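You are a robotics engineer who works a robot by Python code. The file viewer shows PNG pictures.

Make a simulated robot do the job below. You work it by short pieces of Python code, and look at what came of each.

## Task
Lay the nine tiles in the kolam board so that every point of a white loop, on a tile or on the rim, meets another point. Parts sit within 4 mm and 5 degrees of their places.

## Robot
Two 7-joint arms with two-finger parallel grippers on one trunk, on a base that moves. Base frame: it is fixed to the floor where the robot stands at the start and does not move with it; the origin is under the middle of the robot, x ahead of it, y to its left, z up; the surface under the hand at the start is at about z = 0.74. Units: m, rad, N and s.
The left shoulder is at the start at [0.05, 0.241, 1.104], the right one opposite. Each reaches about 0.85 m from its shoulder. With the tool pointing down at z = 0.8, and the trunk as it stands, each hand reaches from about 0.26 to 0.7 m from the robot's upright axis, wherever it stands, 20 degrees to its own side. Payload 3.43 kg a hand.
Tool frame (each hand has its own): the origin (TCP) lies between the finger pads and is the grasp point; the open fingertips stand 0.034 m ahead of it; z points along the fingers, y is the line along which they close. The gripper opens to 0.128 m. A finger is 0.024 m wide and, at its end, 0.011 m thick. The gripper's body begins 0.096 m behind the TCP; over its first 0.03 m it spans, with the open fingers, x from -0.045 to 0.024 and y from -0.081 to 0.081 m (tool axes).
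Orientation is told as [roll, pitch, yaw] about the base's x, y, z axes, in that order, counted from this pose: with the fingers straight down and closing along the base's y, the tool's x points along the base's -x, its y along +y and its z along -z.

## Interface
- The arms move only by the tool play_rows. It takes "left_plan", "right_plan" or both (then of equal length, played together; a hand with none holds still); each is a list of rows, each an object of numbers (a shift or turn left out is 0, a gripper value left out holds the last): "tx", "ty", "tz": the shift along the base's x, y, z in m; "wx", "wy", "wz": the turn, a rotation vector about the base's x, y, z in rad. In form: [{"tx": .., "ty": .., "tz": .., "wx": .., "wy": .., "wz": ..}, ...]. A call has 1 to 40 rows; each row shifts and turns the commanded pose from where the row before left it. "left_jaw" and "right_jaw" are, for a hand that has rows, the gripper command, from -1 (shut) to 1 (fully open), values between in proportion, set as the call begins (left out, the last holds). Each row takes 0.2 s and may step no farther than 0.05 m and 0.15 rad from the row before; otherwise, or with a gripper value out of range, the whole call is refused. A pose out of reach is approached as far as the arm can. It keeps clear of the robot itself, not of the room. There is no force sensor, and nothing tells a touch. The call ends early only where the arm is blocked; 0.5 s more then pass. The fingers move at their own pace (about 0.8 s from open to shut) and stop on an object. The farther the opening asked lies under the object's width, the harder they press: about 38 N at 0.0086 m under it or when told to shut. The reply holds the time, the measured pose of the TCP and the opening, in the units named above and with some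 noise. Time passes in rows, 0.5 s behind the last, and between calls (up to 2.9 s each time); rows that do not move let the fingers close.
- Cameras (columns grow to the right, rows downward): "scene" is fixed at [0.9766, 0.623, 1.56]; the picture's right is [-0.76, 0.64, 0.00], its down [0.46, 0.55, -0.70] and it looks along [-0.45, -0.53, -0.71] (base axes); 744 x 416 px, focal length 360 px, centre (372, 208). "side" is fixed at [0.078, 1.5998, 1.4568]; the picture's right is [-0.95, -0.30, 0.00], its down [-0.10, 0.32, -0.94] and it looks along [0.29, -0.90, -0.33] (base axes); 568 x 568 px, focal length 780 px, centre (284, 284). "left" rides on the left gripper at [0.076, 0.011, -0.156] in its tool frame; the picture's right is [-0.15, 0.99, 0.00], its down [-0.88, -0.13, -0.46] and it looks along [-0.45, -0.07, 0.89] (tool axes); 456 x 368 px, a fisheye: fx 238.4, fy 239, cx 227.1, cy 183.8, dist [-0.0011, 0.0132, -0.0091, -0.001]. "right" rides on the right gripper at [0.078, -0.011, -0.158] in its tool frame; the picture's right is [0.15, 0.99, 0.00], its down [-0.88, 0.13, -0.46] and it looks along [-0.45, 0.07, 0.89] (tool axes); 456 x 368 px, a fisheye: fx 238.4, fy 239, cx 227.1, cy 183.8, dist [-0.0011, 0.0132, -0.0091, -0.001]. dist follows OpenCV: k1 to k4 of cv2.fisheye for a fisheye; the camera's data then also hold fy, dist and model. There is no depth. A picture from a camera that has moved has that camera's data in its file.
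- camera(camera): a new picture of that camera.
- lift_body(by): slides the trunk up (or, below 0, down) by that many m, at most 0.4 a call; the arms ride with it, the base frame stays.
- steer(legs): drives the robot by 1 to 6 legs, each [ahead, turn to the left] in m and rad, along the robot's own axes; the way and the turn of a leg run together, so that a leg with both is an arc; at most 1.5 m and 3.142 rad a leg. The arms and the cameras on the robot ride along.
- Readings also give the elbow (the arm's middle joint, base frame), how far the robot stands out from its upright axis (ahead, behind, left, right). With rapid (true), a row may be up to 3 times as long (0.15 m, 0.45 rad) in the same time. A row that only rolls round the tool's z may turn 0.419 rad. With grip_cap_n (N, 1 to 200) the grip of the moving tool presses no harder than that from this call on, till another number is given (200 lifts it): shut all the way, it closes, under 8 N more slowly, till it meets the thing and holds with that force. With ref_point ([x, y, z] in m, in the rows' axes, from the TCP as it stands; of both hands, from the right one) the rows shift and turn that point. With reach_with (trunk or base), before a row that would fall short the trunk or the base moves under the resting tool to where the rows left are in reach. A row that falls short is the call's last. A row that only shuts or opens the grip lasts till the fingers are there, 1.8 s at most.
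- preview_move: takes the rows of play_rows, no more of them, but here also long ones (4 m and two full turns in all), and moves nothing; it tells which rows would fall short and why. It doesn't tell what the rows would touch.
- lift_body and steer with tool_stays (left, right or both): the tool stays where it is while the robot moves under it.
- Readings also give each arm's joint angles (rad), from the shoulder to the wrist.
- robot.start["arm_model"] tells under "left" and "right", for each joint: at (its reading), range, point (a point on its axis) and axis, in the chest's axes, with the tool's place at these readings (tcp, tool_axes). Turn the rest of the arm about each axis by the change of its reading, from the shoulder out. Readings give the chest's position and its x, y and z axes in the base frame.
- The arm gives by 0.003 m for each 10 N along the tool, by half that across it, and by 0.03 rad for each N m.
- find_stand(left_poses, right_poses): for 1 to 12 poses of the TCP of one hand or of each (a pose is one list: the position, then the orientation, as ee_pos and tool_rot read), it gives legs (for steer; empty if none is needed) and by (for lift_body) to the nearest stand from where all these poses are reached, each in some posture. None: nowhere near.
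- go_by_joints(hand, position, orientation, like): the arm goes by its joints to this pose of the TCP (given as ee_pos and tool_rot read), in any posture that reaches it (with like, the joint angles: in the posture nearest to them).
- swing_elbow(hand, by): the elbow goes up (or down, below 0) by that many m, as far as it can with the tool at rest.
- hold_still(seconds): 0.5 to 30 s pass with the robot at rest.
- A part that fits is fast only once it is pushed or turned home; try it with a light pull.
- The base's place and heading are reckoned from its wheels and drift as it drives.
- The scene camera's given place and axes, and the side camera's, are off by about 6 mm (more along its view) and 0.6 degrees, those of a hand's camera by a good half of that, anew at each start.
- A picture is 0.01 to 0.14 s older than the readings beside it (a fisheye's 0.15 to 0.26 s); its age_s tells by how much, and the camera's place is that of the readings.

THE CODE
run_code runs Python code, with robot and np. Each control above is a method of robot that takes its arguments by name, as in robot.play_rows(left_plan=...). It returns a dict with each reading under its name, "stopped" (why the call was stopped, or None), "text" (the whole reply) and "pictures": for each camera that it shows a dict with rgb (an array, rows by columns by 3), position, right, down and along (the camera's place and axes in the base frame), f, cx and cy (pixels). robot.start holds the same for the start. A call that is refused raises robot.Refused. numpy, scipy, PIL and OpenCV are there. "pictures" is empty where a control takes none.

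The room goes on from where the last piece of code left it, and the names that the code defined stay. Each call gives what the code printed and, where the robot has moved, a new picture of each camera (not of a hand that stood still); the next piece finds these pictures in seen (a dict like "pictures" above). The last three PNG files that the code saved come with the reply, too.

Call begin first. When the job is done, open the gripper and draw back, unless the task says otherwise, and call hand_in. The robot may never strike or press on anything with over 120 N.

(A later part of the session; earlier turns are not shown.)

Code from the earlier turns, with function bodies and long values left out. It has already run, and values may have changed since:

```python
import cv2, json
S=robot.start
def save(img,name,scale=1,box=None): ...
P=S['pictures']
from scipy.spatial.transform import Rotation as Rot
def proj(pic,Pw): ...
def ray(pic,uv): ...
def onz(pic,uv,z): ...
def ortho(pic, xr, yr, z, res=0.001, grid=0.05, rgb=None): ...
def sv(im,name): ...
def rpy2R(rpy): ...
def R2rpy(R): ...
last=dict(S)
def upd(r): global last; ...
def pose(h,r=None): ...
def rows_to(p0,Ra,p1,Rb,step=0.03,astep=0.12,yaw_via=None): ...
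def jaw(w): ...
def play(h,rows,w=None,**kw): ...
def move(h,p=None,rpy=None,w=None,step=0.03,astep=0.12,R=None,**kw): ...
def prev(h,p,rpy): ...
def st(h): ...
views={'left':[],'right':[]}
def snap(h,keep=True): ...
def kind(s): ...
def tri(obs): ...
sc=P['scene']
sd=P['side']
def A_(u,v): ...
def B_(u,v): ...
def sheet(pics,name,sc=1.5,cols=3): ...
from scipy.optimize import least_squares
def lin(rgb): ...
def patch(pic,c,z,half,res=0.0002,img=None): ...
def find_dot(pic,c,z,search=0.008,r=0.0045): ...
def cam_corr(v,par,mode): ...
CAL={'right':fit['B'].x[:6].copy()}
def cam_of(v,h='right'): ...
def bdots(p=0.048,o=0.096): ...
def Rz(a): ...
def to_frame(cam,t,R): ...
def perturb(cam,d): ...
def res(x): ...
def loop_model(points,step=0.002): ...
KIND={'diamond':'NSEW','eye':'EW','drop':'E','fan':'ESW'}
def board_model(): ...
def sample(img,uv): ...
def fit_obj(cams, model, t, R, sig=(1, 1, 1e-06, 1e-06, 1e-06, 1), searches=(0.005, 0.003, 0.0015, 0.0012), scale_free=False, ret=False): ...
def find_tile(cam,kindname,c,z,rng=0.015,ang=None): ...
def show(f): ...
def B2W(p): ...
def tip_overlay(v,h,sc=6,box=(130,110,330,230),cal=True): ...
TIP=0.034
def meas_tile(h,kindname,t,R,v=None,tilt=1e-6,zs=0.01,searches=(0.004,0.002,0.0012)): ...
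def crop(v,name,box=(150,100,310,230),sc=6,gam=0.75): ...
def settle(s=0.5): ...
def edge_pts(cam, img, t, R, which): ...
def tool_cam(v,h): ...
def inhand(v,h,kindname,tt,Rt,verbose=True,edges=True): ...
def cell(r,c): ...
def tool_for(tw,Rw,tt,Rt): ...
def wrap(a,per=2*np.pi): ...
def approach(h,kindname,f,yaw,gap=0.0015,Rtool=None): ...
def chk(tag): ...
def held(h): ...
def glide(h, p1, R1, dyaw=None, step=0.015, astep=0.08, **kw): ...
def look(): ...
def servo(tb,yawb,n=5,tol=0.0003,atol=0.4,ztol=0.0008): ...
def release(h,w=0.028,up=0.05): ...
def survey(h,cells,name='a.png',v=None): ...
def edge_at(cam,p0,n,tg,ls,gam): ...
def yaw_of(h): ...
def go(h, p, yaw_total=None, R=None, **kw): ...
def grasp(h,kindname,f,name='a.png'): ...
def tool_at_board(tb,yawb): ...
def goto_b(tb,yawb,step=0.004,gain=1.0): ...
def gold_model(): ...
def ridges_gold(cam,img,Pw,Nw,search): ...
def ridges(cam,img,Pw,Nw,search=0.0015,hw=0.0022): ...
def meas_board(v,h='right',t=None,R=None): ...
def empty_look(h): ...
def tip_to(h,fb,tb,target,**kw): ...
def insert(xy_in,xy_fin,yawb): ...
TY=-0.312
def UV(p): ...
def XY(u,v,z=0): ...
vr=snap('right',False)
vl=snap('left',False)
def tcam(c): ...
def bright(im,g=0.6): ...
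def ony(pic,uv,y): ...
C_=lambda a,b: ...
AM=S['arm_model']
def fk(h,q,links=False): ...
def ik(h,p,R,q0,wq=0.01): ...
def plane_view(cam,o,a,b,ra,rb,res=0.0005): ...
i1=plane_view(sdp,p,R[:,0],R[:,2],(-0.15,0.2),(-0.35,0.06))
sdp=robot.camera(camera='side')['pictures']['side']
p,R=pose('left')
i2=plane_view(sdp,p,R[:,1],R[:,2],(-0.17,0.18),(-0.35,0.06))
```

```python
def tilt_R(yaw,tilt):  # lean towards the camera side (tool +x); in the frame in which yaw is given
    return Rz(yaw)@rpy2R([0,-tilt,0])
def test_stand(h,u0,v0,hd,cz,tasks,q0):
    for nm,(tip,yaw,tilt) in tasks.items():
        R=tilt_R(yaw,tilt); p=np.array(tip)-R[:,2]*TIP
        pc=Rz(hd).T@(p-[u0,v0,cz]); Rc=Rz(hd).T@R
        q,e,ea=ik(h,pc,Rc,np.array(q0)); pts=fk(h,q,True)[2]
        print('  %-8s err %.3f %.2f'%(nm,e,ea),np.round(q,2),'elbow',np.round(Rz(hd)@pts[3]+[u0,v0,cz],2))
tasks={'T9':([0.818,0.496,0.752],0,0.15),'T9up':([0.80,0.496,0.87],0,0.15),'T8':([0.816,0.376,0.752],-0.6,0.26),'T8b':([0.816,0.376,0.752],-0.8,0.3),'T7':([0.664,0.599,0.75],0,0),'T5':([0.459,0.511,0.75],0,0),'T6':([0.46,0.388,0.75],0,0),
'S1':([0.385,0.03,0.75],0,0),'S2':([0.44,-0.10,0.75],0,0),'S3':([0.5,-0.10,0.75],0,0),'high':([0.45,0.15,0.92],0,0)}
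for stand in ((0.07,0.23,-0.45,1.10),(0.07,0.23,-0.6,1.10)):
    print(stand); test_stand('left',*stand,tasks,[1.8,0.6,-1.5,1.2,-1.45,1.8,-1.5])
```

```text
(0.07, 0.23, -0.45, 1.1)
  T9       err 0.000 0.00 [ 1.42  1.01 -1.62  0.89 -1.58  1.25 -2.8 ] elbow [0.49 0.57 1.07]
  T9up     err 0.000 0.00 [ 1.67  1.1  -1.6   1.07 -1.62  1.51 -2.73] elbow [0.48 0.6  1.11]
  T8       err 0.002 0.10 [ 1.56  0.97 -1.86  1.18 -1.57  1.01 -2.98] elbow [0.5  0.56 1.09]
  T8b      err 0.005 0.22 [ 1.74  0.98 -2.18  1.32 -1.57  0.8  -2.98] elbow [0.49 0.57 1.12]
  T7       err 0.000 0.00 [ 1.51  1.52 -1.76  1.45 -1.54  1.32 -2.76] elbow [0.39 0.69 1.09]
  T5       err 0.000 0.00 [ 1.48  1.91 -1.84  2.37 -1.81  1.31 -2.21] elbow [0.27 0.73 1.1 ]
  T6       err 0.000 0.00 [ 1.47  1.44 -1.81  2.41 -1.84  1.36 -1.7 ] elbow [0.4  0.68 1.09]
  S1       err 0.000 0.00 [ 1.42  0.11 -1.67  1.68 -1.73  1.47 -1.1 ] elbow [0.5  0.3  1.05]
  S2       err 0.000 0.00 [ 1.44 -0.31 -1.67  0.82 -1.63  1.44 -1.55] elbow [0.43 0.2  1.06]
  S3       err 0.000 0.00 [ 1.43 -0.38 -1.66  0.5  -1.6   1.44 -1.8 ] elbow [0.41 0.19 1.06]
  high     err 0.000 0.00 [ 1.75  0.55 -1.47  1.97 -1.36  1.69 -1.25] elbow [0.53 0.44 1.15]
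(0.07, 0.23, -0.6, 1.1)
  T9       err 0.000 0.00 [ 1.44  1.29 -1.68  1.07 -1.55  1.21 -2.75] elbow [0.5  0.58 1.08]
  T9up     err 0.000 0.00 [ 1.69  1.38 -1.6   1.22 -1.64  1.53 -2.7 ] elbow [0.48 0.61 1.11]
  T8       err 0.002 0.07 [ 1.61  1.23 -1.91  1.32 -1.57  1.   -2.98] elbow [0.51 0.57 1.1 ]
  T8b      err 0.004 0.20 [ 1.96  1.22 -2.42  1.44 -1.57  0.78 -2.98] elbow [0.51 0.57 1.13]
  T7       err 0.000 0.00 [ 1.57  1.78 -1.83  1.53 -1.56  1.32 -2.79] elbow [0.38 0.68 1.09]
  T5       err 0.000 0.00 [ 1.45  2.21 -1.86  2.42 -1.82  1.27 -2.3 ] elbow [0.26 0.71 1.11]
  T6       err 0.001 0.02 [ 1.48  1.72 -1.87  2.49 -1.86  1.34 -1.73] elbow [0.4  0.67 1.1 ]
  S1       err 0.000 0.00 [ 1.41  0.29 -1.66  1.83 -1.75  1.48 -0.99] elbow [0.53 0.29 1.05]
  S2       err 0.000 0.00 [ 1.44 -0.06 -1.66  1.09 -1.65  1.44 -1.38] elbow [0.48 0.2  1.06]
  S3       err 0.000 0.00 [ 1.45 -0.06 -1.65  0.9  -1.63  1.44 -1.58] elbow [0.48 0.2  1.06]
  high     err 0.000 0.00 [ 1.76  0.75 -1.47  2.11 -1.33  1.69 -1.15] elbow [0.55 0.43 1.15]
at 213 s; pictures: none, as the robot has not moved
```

```python
def boxpts(x,y,z,s=0.006):
    g=[np.linspace(a,b,max(2,int((b-a)/s)+1)) for a,b in (x,y,z)]; X=np.stack(np.meshgrid(*g,indexing='ij'),-1).reshape(-1,3)
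    m=np.any([(np.abs(X[:,i]-g[i][0])<1e-9)|(np.abs(X[:,i]-g[i][-1])<1e-9) for i in range(3)],0); return X[m]
HAND=np.vstack([boxpts((-.012,.012),(-.032,.032),(-.096,.034)),boxpts((-.025,.025),(-.067,.067),(-.148,-.094)),boxpts((-.046,-.024),(-.018,.018),(-.15,-.097)),
 boxpts((-.033,.033),(-.033,.033),(-.205,-.148)),boxpts((-.04,.04),(-.04,.04),(-.272,-.2)),boxpts((.055,.108),(-.014,.036),(-.2,-.14))])
for k,(a,b) in pts_.items() if False else []: pass
archL=UV(onz(sc,np.array(A_(664,1016)),0.748)); archR=UV(onz(sc,np.array(A_(601,866)),0.748)); print('arch feet',archL,archR)
def dbox(X,lo,hi): return np.linalg.norm(np.maximum(np.maximum(np.array(lo)-X,X-np.array(hi)),0),axis=1)
mid=(archL+archR)/2; hw=np.linalg.norm(archL-archR)/2; ad=(archL-archR)/(2*hw)
ARCH=np.array([mid+ad*hw*np.cos(a)+[0,0,0.838-hw-0.748+hw*np.sin(a)] for a in np.linspace(0,np.pi,25)]+[f_+[0,0,z] for f_ in (archL,archR) for z in np.linspace(0,0.045,8)])
def clear(tip,R,extra=None):
    X=(HAND-[0,0,TIP])@R.T+tip
    n=np.array([-0.261,0,0.151]); n/=np.linalg.norm(n); dface=np.maximum((X-[0.723,0,0.742])@n,0)
    dc=np.sqrt(dface**2+np.maximum(X[:,1]-0.334,0)**2+np.maximum(X[:,2]-1.005,0)**2)
    ds=dbox(X,(0.877,-2,0.935),(2,0.555,0.975)); dw=0.935-X[:,0]
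    da=np.linalg.norm(X[:,None]-ARCH[None],axis=2).min(1)-0.007; db=dbox(X,(0.725,0.585,0),(0.87,0.8,0.808))
    return {k:round(float(d.min()),3) for k,d in dict(card=dc,sill=ds,wall=dw,arch=da,box=db).items()}
for yaw,tilt in ((0,.3),(-.3,.26),(-.45,.2),(-.45,.26),(-.45,.33),(-.6,.2),(-.6,.26),(-1.0,.15),(-1.0,.2),(-1.0,.26),(-1.2,.2)):
    R=tilt_R(yaw,tilt); tip=np.array([0.816,0.376,0.752]); print('T8',yaw,tilt,clear(tip,R),end=' ')
    test_stand('left',0.07,0.23,-0.55,1.10,{'':(tip,yaw,tilt)},[1.5,1.1,-1.6,1.2,-1.55,1.2,-2.8 if yaw>-0.8 else 2.7])
for yaw,tilt in ((0,0),(0,.1),(0,.15),(0.3,.15)):
    R=tilt_R(yaw,tilt); tip=np.array([0.818,0.496,0.752]); print('T9',yaw,tilt,clear(tip,R),end=' ')
    test_stand('left',0.07,0.23,-0.55,1.10,{'':(tip,yaw,tilt)},[1.5,1.1,-1.6,1.2,-1.55,1.2,-2.8])
```

```text
arch feet [0.73609498 0.55725261 0.748     ] [0.74651147 0.45778614 0.748     ]
T8 0 0.3 {'card': 0.002, 'sill': 0.066, 'wall': 0.108, 'arch': 0.046, 'box': 0.154}            err 0.000 0.00 [ 1.44  1.12 -1.67  1.32 -1.8   1.13 -2.32] elbow [0.51 0.56 1.08]
T8 -0.3 0.26 {'card': 0.008, 'sill': 0.055, 'wall': 0.098, 'arch': 0.052, 'box': 0.142}            err 0.000 0.00 [ 1.43  1.13 -1.66  1.25 -1.66  1.11 -2.74] elbow [0.51 0.56 1.08]
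T8 -0.45 0.2 {'card': 0.008, 'sill': 0.042, 'wall': 0.091, 'arch': 0.067, 'box': 0.142}            err 0.000 0.00 [ 1.44  1.08 -1.64  1.14 -1.58  1.17 -2.98] elbow [0.51 0.55 1.08]
T8 -0.45 0.26 {'card': 0.008, 'sill': 0.051, 'wall': 0.095, 'arch': 0.059, 'box': 0.138}            err 0.000 0.00 [ 1.43  1.14 -1.65  1.23 -1.61  1.1  -2.93] elbow [0.51 0.57 1.08]
T8 -0.45 0.33 {'card': 0.008, 'sill': 0.062, 'wall': 0.095, 'arch': 0.05, 'box': 0.133}            err 0.000 0.00 [ 1.41  1.19 -1.65  1.32 -1.66  1.01 -2.88] elbow [0.5  0.58 1.08]
T8 -0.6 0.2 {'card': 0.009, 'sill': 0.032, 'wall': 0.082, 'arch': 0.062, 'box': 0.137}            err 0.002 0.10 [ 1.57  1.1  -1.86  1.22 -1.57  1.07 -2.98] elbow [0.51 0.56 1.09]
T8 -0.6 0.26 {'card': 0.009, 'sill': 0.041, 'wall': 0.088, 'arch': 0.056, 'box': 0.128}            err 0.002 0.08 [ 1.58  1.14 -1.89  1.28 -1.57  1.   -2.98] elbow [0.51 0.57 1.1 ]
T8 -1.0 0.15 {'card': 0.01, 'sill': 0.006, 'wall': 0.06, 'arch': 0.064, 'box': 0.127}            err 0.000 0.00 [ 1.42  1.01 -1.61  0.95 -1.46  1.26  2.61] elbow [0.52 0.53 1.07]
T8 -1.0 0.2 {'card': 0.015, 'sill': 0.011, 'wall': 0.063, 'arch': 0.057, 'box': 0.117}            err 0.000 0.00 [ 1.41  1.05 -1.6   1.   -1.44  1.21  2.61] elbow [0.52 0.54 1.07]
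T8 -1.0 0.26 {'card': 0.015, 'sill': 0.017, 'wall': 0.067, 'arch': 0.047, 'box': 0.106}            err 0.000 0.00 [ 1.39  1.11 -1.59  1.05 -1.42  1.15  2.6 ] elbow [0.51 0.56 1.07]
T8 -1.2 0.2 {'card': 0.018, 'sill': 0.003, 'wall': 0.057, 'arch': 0.057, 'box': 0.114}            err 0.000 0.00 [ 1.39  1.03 -1.57  0.92 -1.41  1.25  2.35] elbow [0.52 0.53 1.07]
T9 0 0 {'card': 0.095, 'sill': 0.013, 'wall': 0.071, 'arch': 0.053, 'box': 0.057}            err 0.000 0.00 [ 1.42  1.01 -1.62  0.65 -1.48  1.4  -2.96] elbow [0.52 0.53 1.07]
T9 0 0.1 {'card': 0.095, 'sill': 0.031, 'wall': 0.084, 'arch': 0.047, 'box': 0.057}            err 0.000 0.00 [ 1.43  1.15 -1.65  0.92 -1.52  1.28 -2.82] elbow [0.5  0.57 1.08]
T9 0 0.15 {'card': 0.095, 'sill': 0.04, 'wall': 0.091, 'arch': 0.042, 'box': 0.057}            err 0.000 0.00 [ 1.43  1.2  -1.65  1.02 -1.56  1.22 -2.76] elbow [0.5  0.58 1.08]
T9 0.3 0.15 {'card': 0.085, 'sill': 0.035, 'wall': 0.087, 'arch': 0.037, 'box': 0.055}            err 0.000 0.00 [ 1.44  1.18 -1.67  1.02 -1.6   1.25 -2.43] elbow [0.5  0.58 1.08]
at 213 s; pictures: none, as the robot has not moved
```

```python
go('left',[0.43,0.27,1.03],wrap(0.5-yaw_of('left')),step=0.04,astep=0.14)
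def base_uv():
    x,y,th=last['robot x, y, heading']; q=UV([x,y]); return np.array([q[0],q[1],th-TY])
b=base_uv(); tgt=np.array([0.07,0.23]); d=tgt-b[:2]; hd=np.arctan2(d[1],d[0])
r=upd(robot.steer(legs=[[0,float(wrap(hd-b[2]))]])); print(base_uv(),last['stands out'])
b=base_uv(); r=upd(robot.steer(legs=[[float(np.linalg.norm(tgt-b[:2])),0]])); print(base_uv()); print(r['text'])
```

```text
[ 2.26563163e-03 -1.16056594e-03  1.27300000e+00] [0.48, 0.28, 0.544, 0.598]
[0.07048832 0.23004342 1.274     ]
t: 221.9
left_ee_pos: [0.1603, 0.7021, 1.0301]
left_tool_rot: [-0.004, 0.001, 1.462]
left_grip_width: 0.0293
left_joint angles: [1.958, 0.944, -1.529, 1.78, -1.264, 1.862, -1.754]
left_elbow: [-0.1263, 0.6593, 1.1722]
right_ee_pos: [0.5553, 0.2735, 0.9994]
right_tool_rot: [0.001, 0.0, 0.565]
right_grip_width: 0.1282
right_joint angles: [-0.407, 1.911, 0.834, 2.272, -1.072, 1.658, -1.815]
right_elbow: [0.6323, -0.0164, 1.2002]
trunk travel left (down, up): [-0.269, 0.132]
robot x, y, heading: [0.1377, 0.1973, 0.962]
stands out: [0.481, 0.28, 0.544, 0.598]
chest position: [0.1377, 0.1969, 1.0974]
chest axes: [[0.5709, 0.821, -0.0003], [-0.821, 0.5709, 0.0], [0.0002, 0.0002, 1.0]]
at 222 s; pictures: scene, right, left, side
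```

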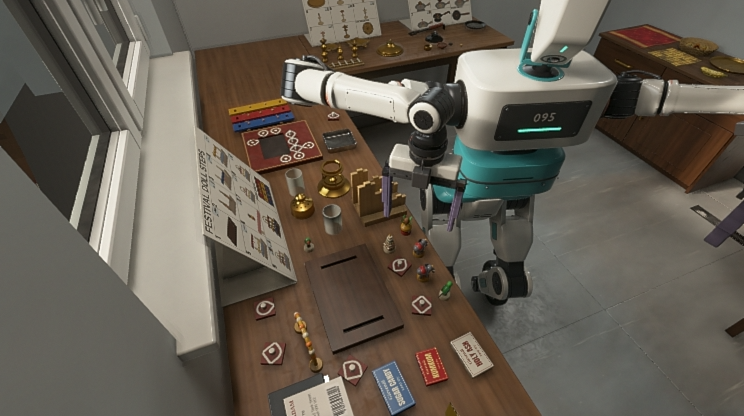

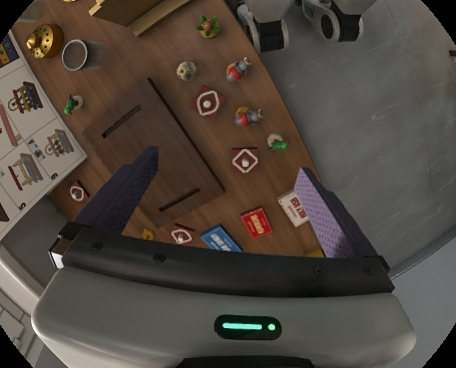

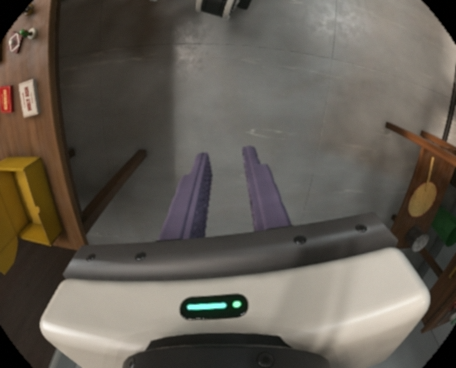

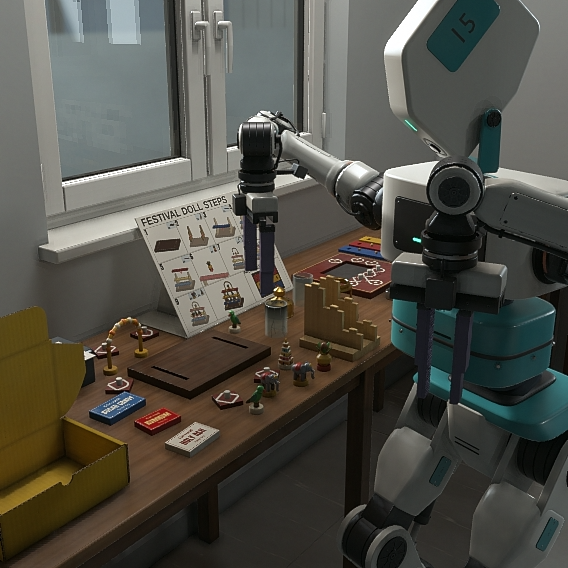

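```python
settle(); vdolls=snap('right',False)
b=base_uv(); r=upd(robot.steer(legs=[[0,float(-0.55-b[2])]])); print(base_uv()); st('left'); st('right')
views['left']=[]
def goT(h,u,v,z,yawT,tilt=0,**kw):
    # go to a pose in the table frame; the turn is the short way unless 'dyaw' is given
    R=Rz(TY)@tilt_R(yawT,tilt); return go(h,XY(u,v,z),kw.pop('dyaw',None),R=R,**kw)
goT('left',0.50,0.45,0.90,0.0,step=0.04,astep=0.14,w=0.128); settle(); st('left'); snap('left')
sv(ortho(tcam(cam_of(vdolls)),(0.3,0.9),(0.05,0.75),0.7487,0.0006),'a.png')
```

```text
[ 0.06906074  0.22958298 -0.528     ]
left [0.6257, 0.0596, 1.0291] [-0.003, 0.003, -0.341] w 0.0293 q [1.957, 0.942, -1.529, 1.78, -1.264, 1.862, -1.756] elb [0.6509, 0.3437, 1.1738] base [0.1362, 0.1973, -0.84] chest [0.1375, 0.1966, 1.0975]
right [0.1142, -0.2292, 1.0002] [0.003, 0.001, -1.234] w 0.1282 q [-0.403, 1.908, 0.833, 2.274, -1.072, 1.66, -1.817] elb [-0.1838, -0.2387, 1.1999] base [0.1362, 0.1973, -0.84] chest [0.1375, 0.1966, 1.0975]
left [0.6136, 0.2742, 0.9013] [0.003, -0.003, -0.307] w 0.1277 q [1.772, 1.794, -1.573, 2.358, -1.468, 1.74, -2.039] elb [0.5475, 0.561, 1.0849] base [0.1361, 0.1973, -0.84] chest [0.1358, 0.1969, 1.0942]
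at 230 s; pictures: scene, right, left, side, a.png
```

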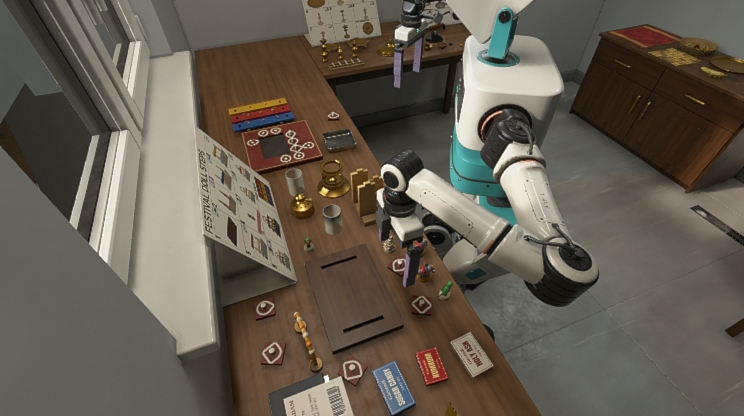

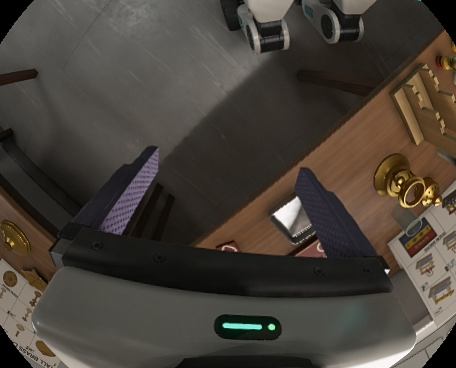

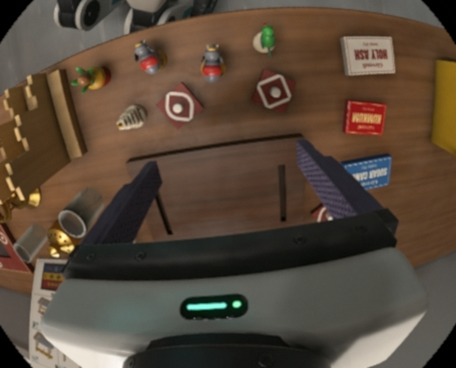

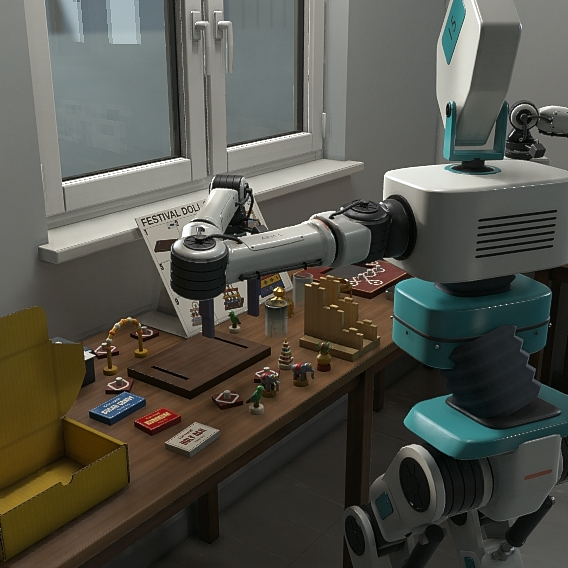

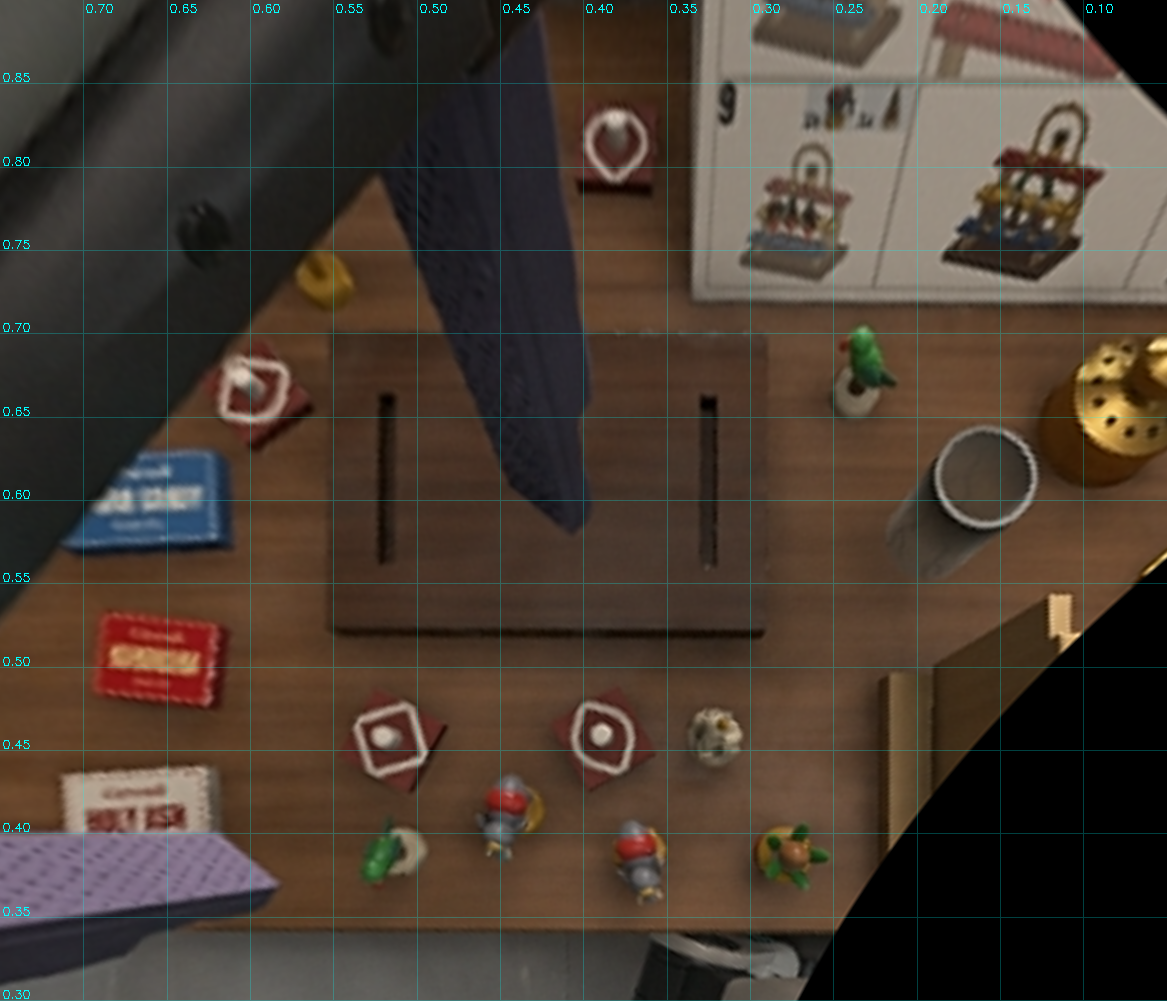

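```python
for u,v_,z,yw,tl in ((0.50,0.45,0.865,0.0,0),(0.52,0.46,0.87,0.9,0),(0.48,0.47,0.88,1.9,0.2),(0.47,0.45,0.87,3.0,0),(0.47,0.44,0.87,4.0,0.25),(0.48,0.45,0.92,3.1,-0.2),(0.52,0.44,0.92,1.5,0),(0.52,0.46,0.88,0.2,-0.25),(0.50,0.45,0.87,-0.3,0.3)):
    try: goT('left',u,v_,z,yw,tl,step=0.04,astep=0.14)
    except RuntimeError as e: print(u,v_,yw,e); continue
    settle(); st('left'); snap('left')
sheet(views['left'],'a.png',1.0,4)
Ms=[(v['tR'].T@(v['position']-v['tp']),Rot.from_matrix(v['tR'].T@np.stack([v['right'],v['down'],v['along']],1)).as_rotvec()) for v in views['left']]
print(np.mean([m[0] for m in Ms],0),np.mean([m[1] for m in Ms],0))
```

```text
left [0.6132, 0.2761, 0.8642] [-0.006, 0.001, -0.316] w 0.1277 q [1.682, 1.822, -1.674, 2.363, -1.581, 1.59, -2.077] elb [0.5357, 0.5651, 1.0925] base [0.1361, 0.1973, -0.84] chest [0.1378, 0.1966, 1.1017]
left [0.6375, 0.2781, 0.8698] [0.005, 0.004, 0.589] w 0.1277 q [1.658, 1.794, -1.623, 2.276, -1.559, 1.611, -1.234] elb [0.5443, 0.5621, 1.0942] base [0.1361, 0.1973, -0.84] chest [0.1365, 0.1971, 1.1009]
left [0.5992, 0.2997, 0.8811] [-0.003, -0.204, 1.59] w 0.1277 q [1.58, 1.726, -1.531, 2.389, -1.548, 1.81, -0.051] elb [0.5586, 0.5491, 1.0991] base [0.1361, 0.1973, -0.84] chest [0.1366, 0.1971, 1.1009]
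left [0.587, 0.2841, 0.8693] [-0.001, -0.001, 2.69] w 0.1277 q [1.674, 1.873, -1.632, 2.466, -1.562, 1.62, 0.979] elb [0.5268, 0.578, 1.0897] base [0.1361, 0.1973, -0.84] chest [0.1365, 0.1972, 1.1008]
left [0.5816, 0.2743, 0.87] [0.001, -0.252, -2.6] w 0.1277 q [1.614, 1.904, -1.592, 2.311, -1.323, 1.539, 1.784] elb [0.5169, 0.5847, 1.091] base [0.1361, 0.1973, -0.84] chest [0.1361, 0.1965, 1.0956]
0.48 0.45 3.1 left hand would fall short: row 9 (row 9: joint 4 at its end (1 is at the shoulder); short by 0.004 m and 0.105 rad; the last pose is in reach with the trunk moved by -0.05 m; with reach_with the robot looks for a place from which the rows are in reach)
left [0.6306, 0.2595, 0.9215] [0.005, 0.001, 1.194] w 0.1277 q [1.6, 1.71, -1.356, 2.264, -1.41, 1.761, -0.543] elb [0.5634, 0.5473, 1.0971] base [0.1361, 0.1973, -0.84] chest [0.1356, 0.1967, 1.0925]
left [0.6362, 0.2783, 0.8789] [-0.004, 0.251, -0.115] w 0.1277 q [1.47, 1.7, -1.429, 2.058, -1.314, 1.716, -2.039] elb [0.5665, 0.5419, 1.0948] base [0.1361, 0.1973, -0.84] chest [0.1356, 0.1967, 1.0925]
0.5 0.45 -0.3 left hand would fall short: row 7 (row 7: joint 4 at its end (1 is at the shoulder); short by 0.004 m and 0.07 rad; the last pose is in reach with the trunk moved by -0.1 m; with reach_with the robot looks for a place from which the rows are in reach)
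[ 0.07644725  0.01132194 -0.15565399] [-0.34980146 -0.40559364  1.6823373 ]
at 253 s; pictures: scene, left, side, a.png
```

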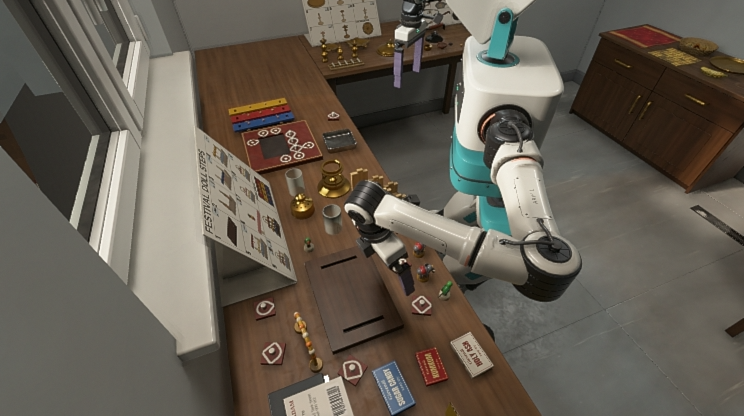

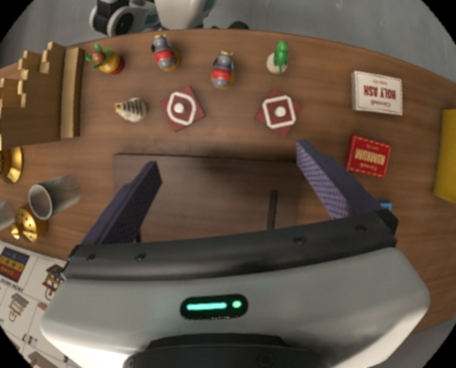

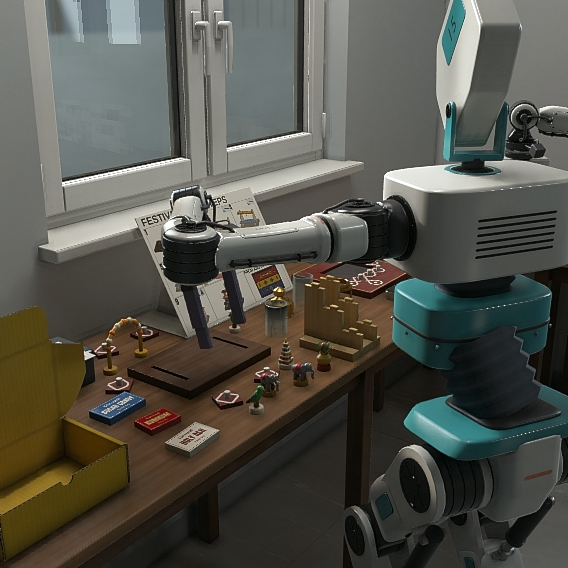

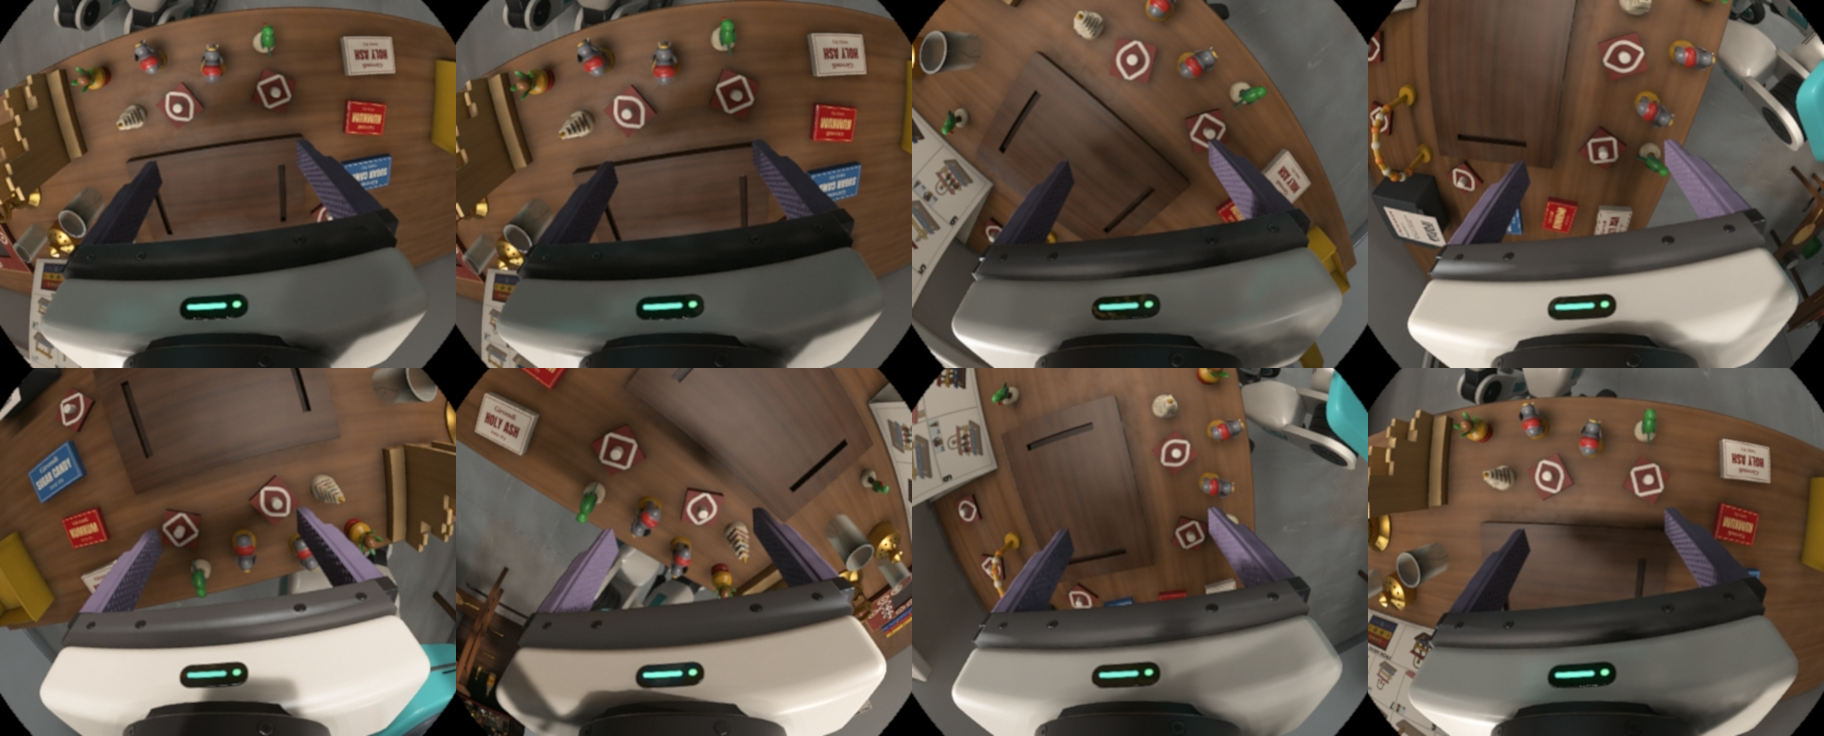

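```python
NOM={'right':(np.array([0.078,-0.011,-0.158]),np.array([-0.3896,-0.3364,1.3958])),'left':(np.mean([m[0] for m in Ms],0),np.mean([m[1] for m in Ms],0))}
def cam_par(v,h,par):
    Rc=v['tR']@Rot.from_rotvec(NOM[h][1]).as_matrix(); pc=v['tp']+v['tR']@NOM[h][0]
    q=dict(v); q['position']=pc+Rc@par[:3]; Rn=Rc@Rot.from_rotvec(par[3:6]).as_matrix(); q['right'],q['down'],q['along']=Rn.T
    return q
def cam_of(v,h='right'): return cam_par(v,h,CAL[h])
CAL['left']=np.zeros(6)
TL={'T5':('diamond',XY(0.457,0.514,0.7487)),'T6':('eye',XY(0.457,0.388,0.7487)),'T7':('fan',XY(0.664,0.598,0.7487))}
obsL=[]
for i,v in enumerate(views['left']):
    c=cam_of(v,'left')
    for j,(nm,(k,p)) in enumerate(TL.items()):
        uv=proj(c,p)
        if not(20<uv[0]<436 and 15<uv[1]<200): continue
        t,a,s_=find_tile(c,k,p[:2],p[2],rng=0.018); f=fit_obj([c],loop_model(KIND[k]),t,Rz(a),sig=(1,1,0.01,1e-6,1e-6,1),searches=(0.003,0.0015,0.0012))
        print(i,nm,show(f))
        if f is not None and f['n']>0.6*f['N'] and f['rms']<0.25: obsL.append((i,j,proj(c,f['t']),np.linalg.norm(f['t']-c['position']),f['yaw']))
def res(x):
    cams=[cam_par(v,'left',x[:6]) for v in views['left']]; D=x[6:].reshape(-1,3)
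    return np.concatenate([np.r_[(proj(cams[i],D[j])-uv)/0.4,(np.linalg.norm(D[j]-cams[i]['position'])-d)/0.003] for i,j,uv,d,_ in obsL]+[x[:3]/0.004,x[3:6]/0.007,(D[:,2]-0.7487)/0.001,(D[2,:2]-TL['T7'][1][:2])/0.02])
s=least_squares(res,np.r_[np.zeros(6),np.concatenate([p for k,p in TL.values()])],x_scale=0.001)
print(np.round(s.x[:6],4),np.round(s.x[6:].reshape(-1,3),4)); print(np.round(s.fun[:3*len(obsL)].reshape(-1,3)*[0.4,0.4,3],2))
CAL['left']=s.x[:6].copy()
vA=views['left'][1]; play('left',[{}]*5,w=0.03); settle(); vB=snap('left',False)
sv(np.vstack([tip_overlay(vA,'left'),tip_overlay(vB,'left')]),'a.png')
```

```text
0 T5 t=[594.53 352.49 740.29] yaw=44.51deg tilt=[ 0. -0.] n=48/48 rms=0.04mm
0 T6 t=[557.61 230.32 739.28] yaw=-78.13deg tilt=[ 0. -0.] n=50/50 rms=0.07mm
1 T5 t=[593.56 352.4  739.43] yaw=44.52deg tilt=[ 0. -0.] n=48/48 rms=0.04mm
1 T6 t=[556.64 230.18 738.  ] yaw=-78.23deg tilt=[ 0. -0.] n=50/50 rms=0.05mm
2 T5 t=[595.01 354.36 739.44] yaw=44.55deg tilt=[-0.  0.] n=42/48 rms=0.04mm
2 T6 t=[558.23 232.57 738.44] yaw=-78.26deg tilt=[ 0. -0.] n=50/50 rms=0.04mm
3 T5 t=[592.71 358.37 740.64] yaw=44.42deg tilt=[0. 0.] n=42/48 rms=0.06mm
3 T6 t=[555.39 236.8  740.06] yaw=-78.13deg tilt=[0. 0.] n=50/50 rms=0.05mm
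3 T7 t=[818.32 374.9  740.49] yaw=-161.76deg tilt=[-0.  0.] n=40/49 rms=0.07mm
4 T5 t=[591.32 356.09 739.03] yaw=44.63deg tilt=[ 0. -0.] n=48/48 rms=0.07mm
4 T6 t=[554.19 234.11 738.48] yaw=-78.01deg tilt=[0. 0.] n=50/50 rms=0.07mm
4 T7 t=[816.79 373.07 738.34] yaw=-161.53deg tilt=[0. 0.] n=42/49 rms=0.05mm
5 T5 t=[587.55 352.09 739.58] yaw=44.51deg tilt=[-0. -0.] n=48/48 rms=0.05mm
5 T6 t=[550.32 230.01 738.62] yaw=-78.42deg tilt=[ 0. -0.] n=44/50 rms=0.07mm
6 T5 t=[594.06 355.37 740.74] yaw=-45.36deg tilt=[0. 0.] n=44/48 rms=0.05mm
6 T6 t=[557.12 233.7  739.4 ] yaw=-78.47deg tilt=[0. 0.] n=50/50 rms=0.06mm
7 T5 t=[591.67 353.2  739.31] yaw=44.68deg tilt=[-0. -0.] n=48/48 rms=0.05mm
7 T6 t=[554.73 231.16 738.99] yaw=-77.93deg tilt=[0. 0.] n=50/50 rms=0.05mm
[ 0.0003  0.0029 -0.0098  0.0016  0.0024 -0.0051] [[0.5919 0.3541 0.7492]
 [0.5555 0.2319 0.7488]
 [0.8177 0.3723 0.7489]]
[[-0.25 -0.28  1.02]
 [ 0.04 -0.39  0.43]
 [ 0.15  0.37  0.32]
 [ 0.2   0.3  -0.8 ]
 [ 0.29 -0.12  0.26]
 [ 0.31 -0.38 -0.22]
 [-0.28 -0.22  0.56]
 [-0.67 -0.39  0.51]
 [ 0.04 -0.11  1.28]
 [ 0.3   0.4  -0.19]
 [ 0.32  0.36 -0.18]
 [-0.06  0.01 -0.4 ]
 [-0.22 -0.22 -0.4 ]
 [-0.01  0.04 -1.31]
 [-0.08  0.05  1.53]
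 [ 0.02  0.23  0.69]
 [-0.13  0.19  0.38]
 [ 0.02  0.14  0.38]]
at 257 s; pictures: scene, left, side, a.png
```

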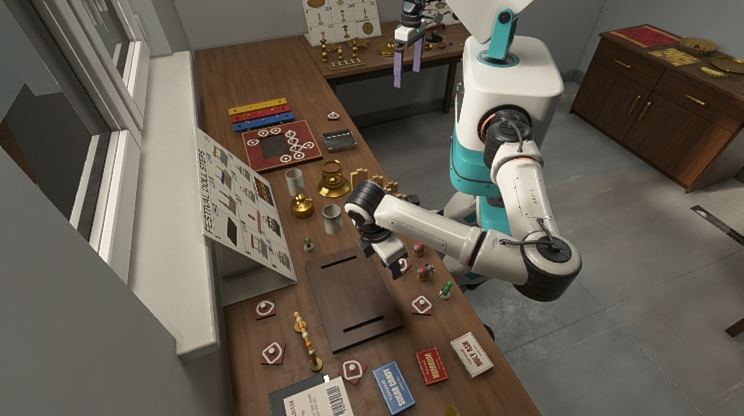

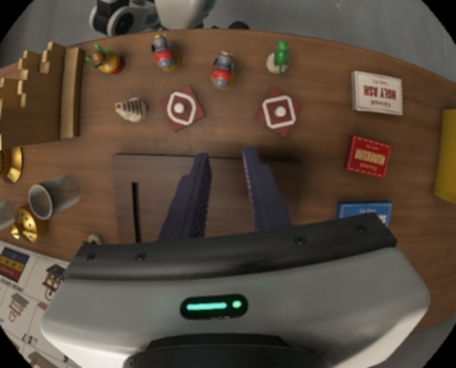

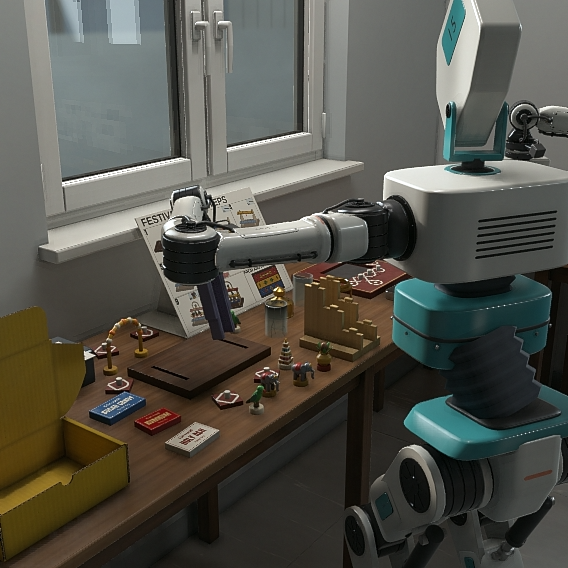

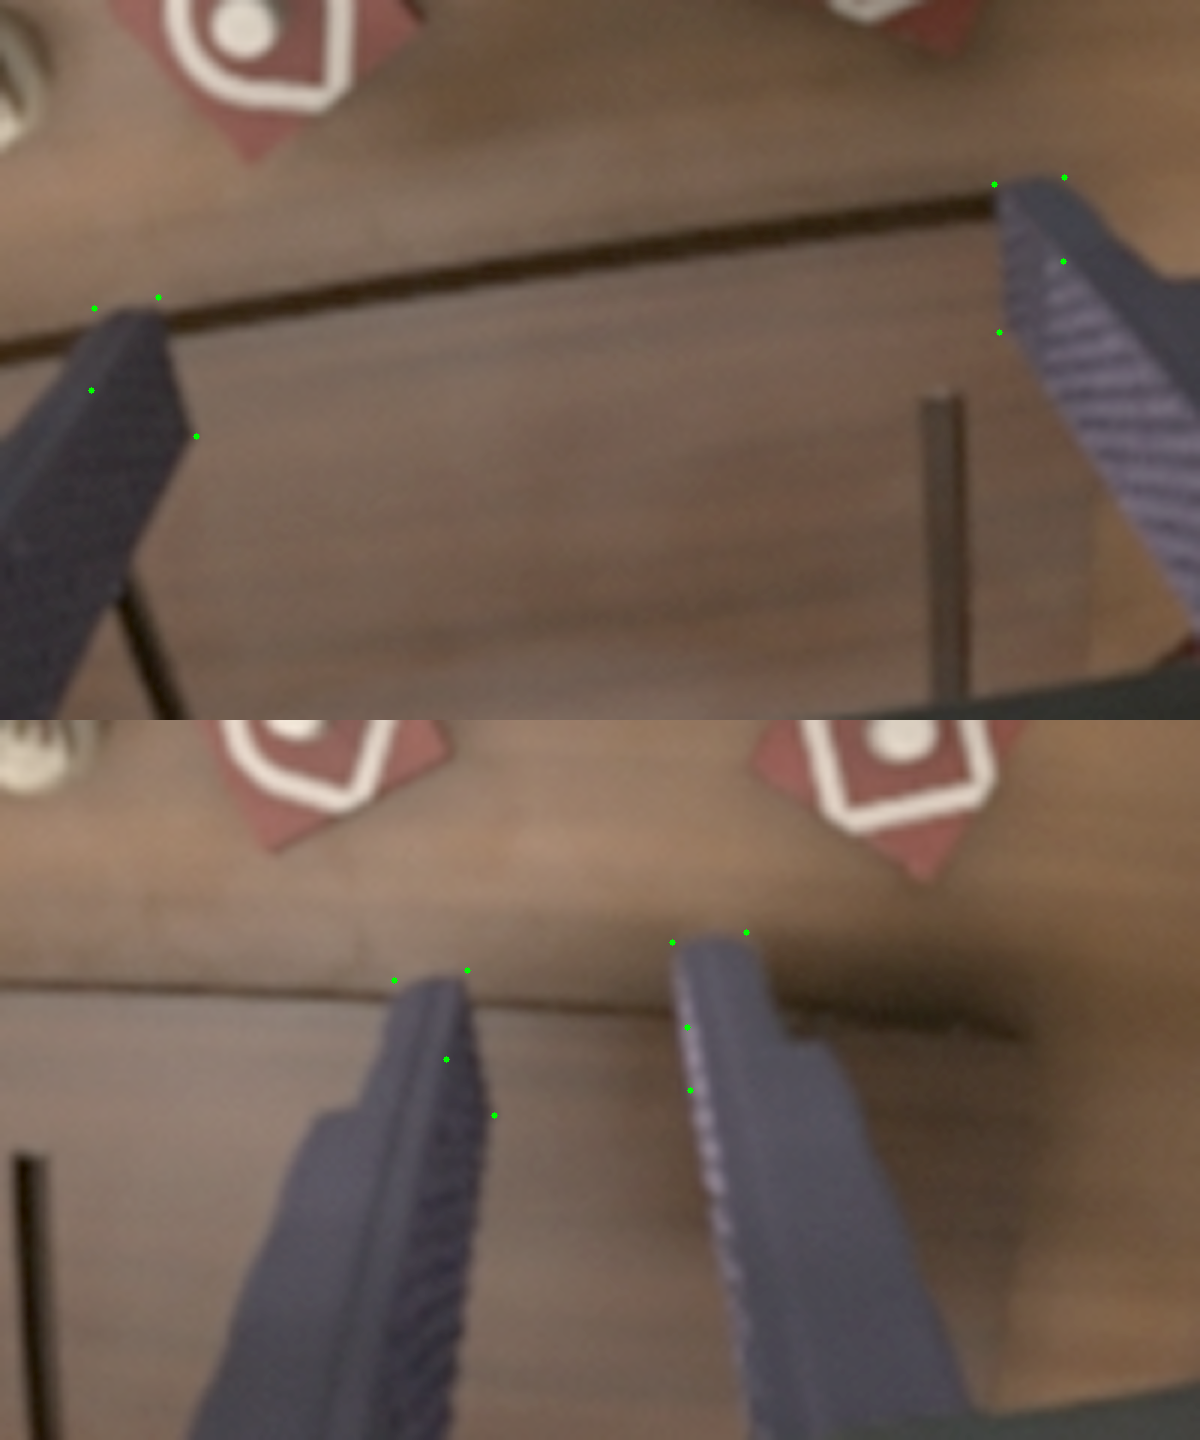

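```python
im=ortho(tcam(cam_of(P_right:=dict(P['right'],tp=np.array(S['right_ee_pos']),tR=rpy2R(S['right_tool_rot'])))),(0.3,0.7),(-0.25,0.2),0.742,0.0005)
im2=ortho(tcam(cam_of(vr)),(0.3,0.7),(-0.25,0.2),0.742,0.0005)
SPOT={'A':(0.388,0.030),'B':(0.388,-0.036),'C':(0.388,-0.102),'D':(0.452,-0.075),'E':(0.520,-0.098)}
for i_ in (im,im2):
    for k,(u,v_) in SPOT.items():
        c=(int((0.2-v_)/0.0005),int((0.7-u)/0.0005)); cv2.rectangle(i_,(c[0]-47,c[1]-47),(c[0]+47,c[1]+47),(0,255,0),1); cv2.putText(i_,k,c,0,0.6,(0,255,0),1)
sv(np.hstack([im,im2]),'a.png')
T5=np.array([0.5919,0.3541,0.7487]); T6=np.array([0.5555,0.2319,0.7487]); T7=np.array([0.8177,0.3723,0.7487])
go('left',[T5[0],T5[1],0.865],None,R=rpy2R([0,0,np.radians(44.5)]),step=0.03,astep=0.12); settle(); st('left')
f=meas_tile('left','diamond',T5,Rz(np.radians(44.5))); print(show(f))
```

```text
left [0.5911, 0.3535, 0.8653] [0.006, 0.0, 0.775] w 0.0305 q [1.546, 2.152, -1.541, 2.447, -1.553, 1.571, -1.234] elb [0.4444, 0.6142, 1.0998] base [0.1361, 0.1973, -0.84] chest [0.1371, 0.196, 1.0971]
t=[591.63 354.48 749.39] yaw=44.89deg tilt=[ 0. -0.] n=48/48 rms=0.04mm
at 260 s; pictures: scene, left, side, a.png
```

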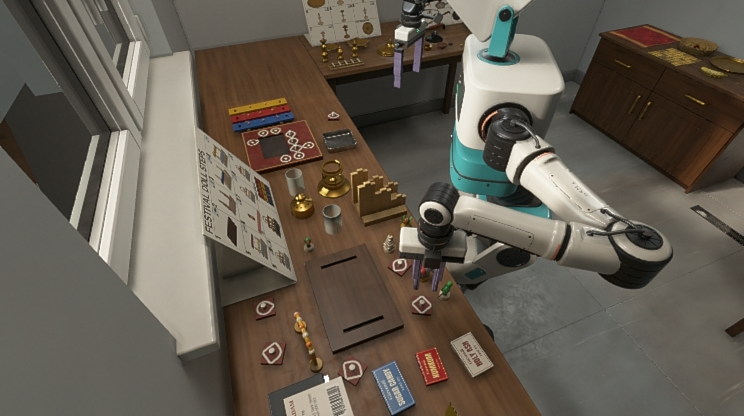

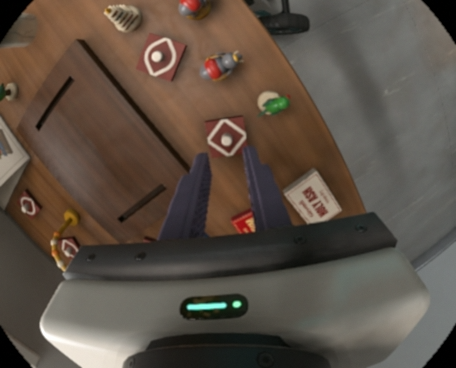

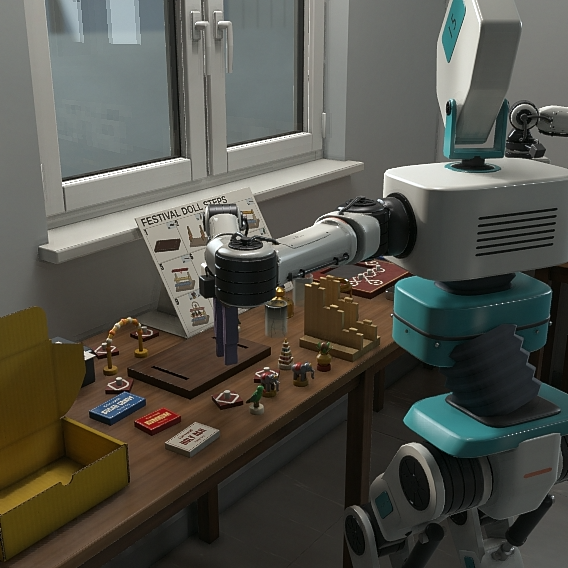

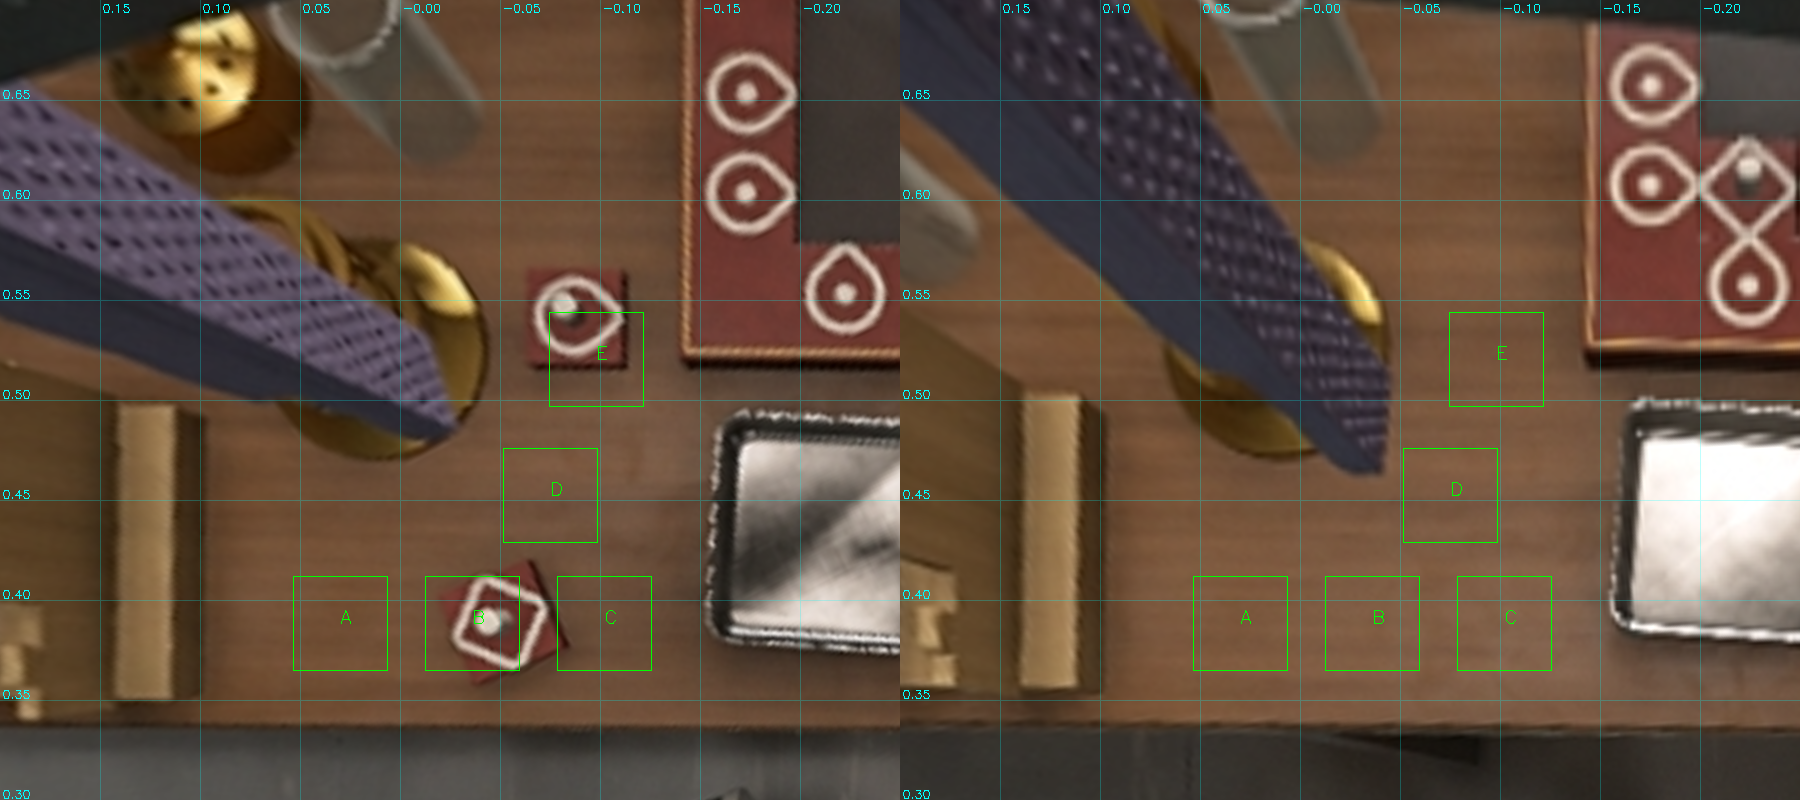

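```python
f=approach('left','diamond',f,f['yaw']); st('left')
assert abs(f['tt'][0])<0.003 and abs(f['tt'][1])<0.002 and f['tt'][2]<0.0368
grasp('left','diamond',f)
```

```text
t=[591.81 354.04 749.43] yaw=44.87deg tilt=[0. 0.] n=42/48 rms=0.06mm [ 0.  -0.9 63.9]
t=[592.09 353.94 749.16] yaw=44.92deg tilt=[0. 0.] n=31/48 rms=0.05mm [ 0.1  0.8 40.9]
t=[592.37 354.71 748.55] yaw=44.87deg tilt=[0. 0.] n=30/48 rms=0.13mm [-0.1 -0.1 35.3]
left [0.5923, 0.3546, 0.7839] [0.004, -0.001, 0.783] w 0.0305 q [1.485, 2.087, -1.885, 2.391, -1.831, 1.281, -1.185] elb [0.4678, 0.607, 1.1086] base [0.1361, 0.1973, -0.84] chest [0.1365, 0.1963, 1.107]
inhand t [ 0.05  0.   35.35] yaw 0.27 edge off -0.05 [(0, 21, -0.06, 0.12), (2, 9, -0.17, 0.15), (3, 27, 0.05, 0.12)]
inhand t [4.000e-02 1.000e-02 3.535e+01] yaw 0.27 edge off 0.03 [(0, 21, -0.04, 0.12), (2, 13, -0.09, 0.12), (3, 27, 0.05, 0.12)]
left [0.5925, 0.3538, 0.7883] [0.004, -0.001, 0.783] w 0.0113 q [1.485, 2.093, -1.871, 2.396, -1.82, 1.292, -1.189] elb [0.464, 0.6079, 1.1137] base [0.1361, 0.1973, -0.84] chest [0.1366, 0.1963, 1.107]
at 270 s; pictures: scene, left, side, a.png
```

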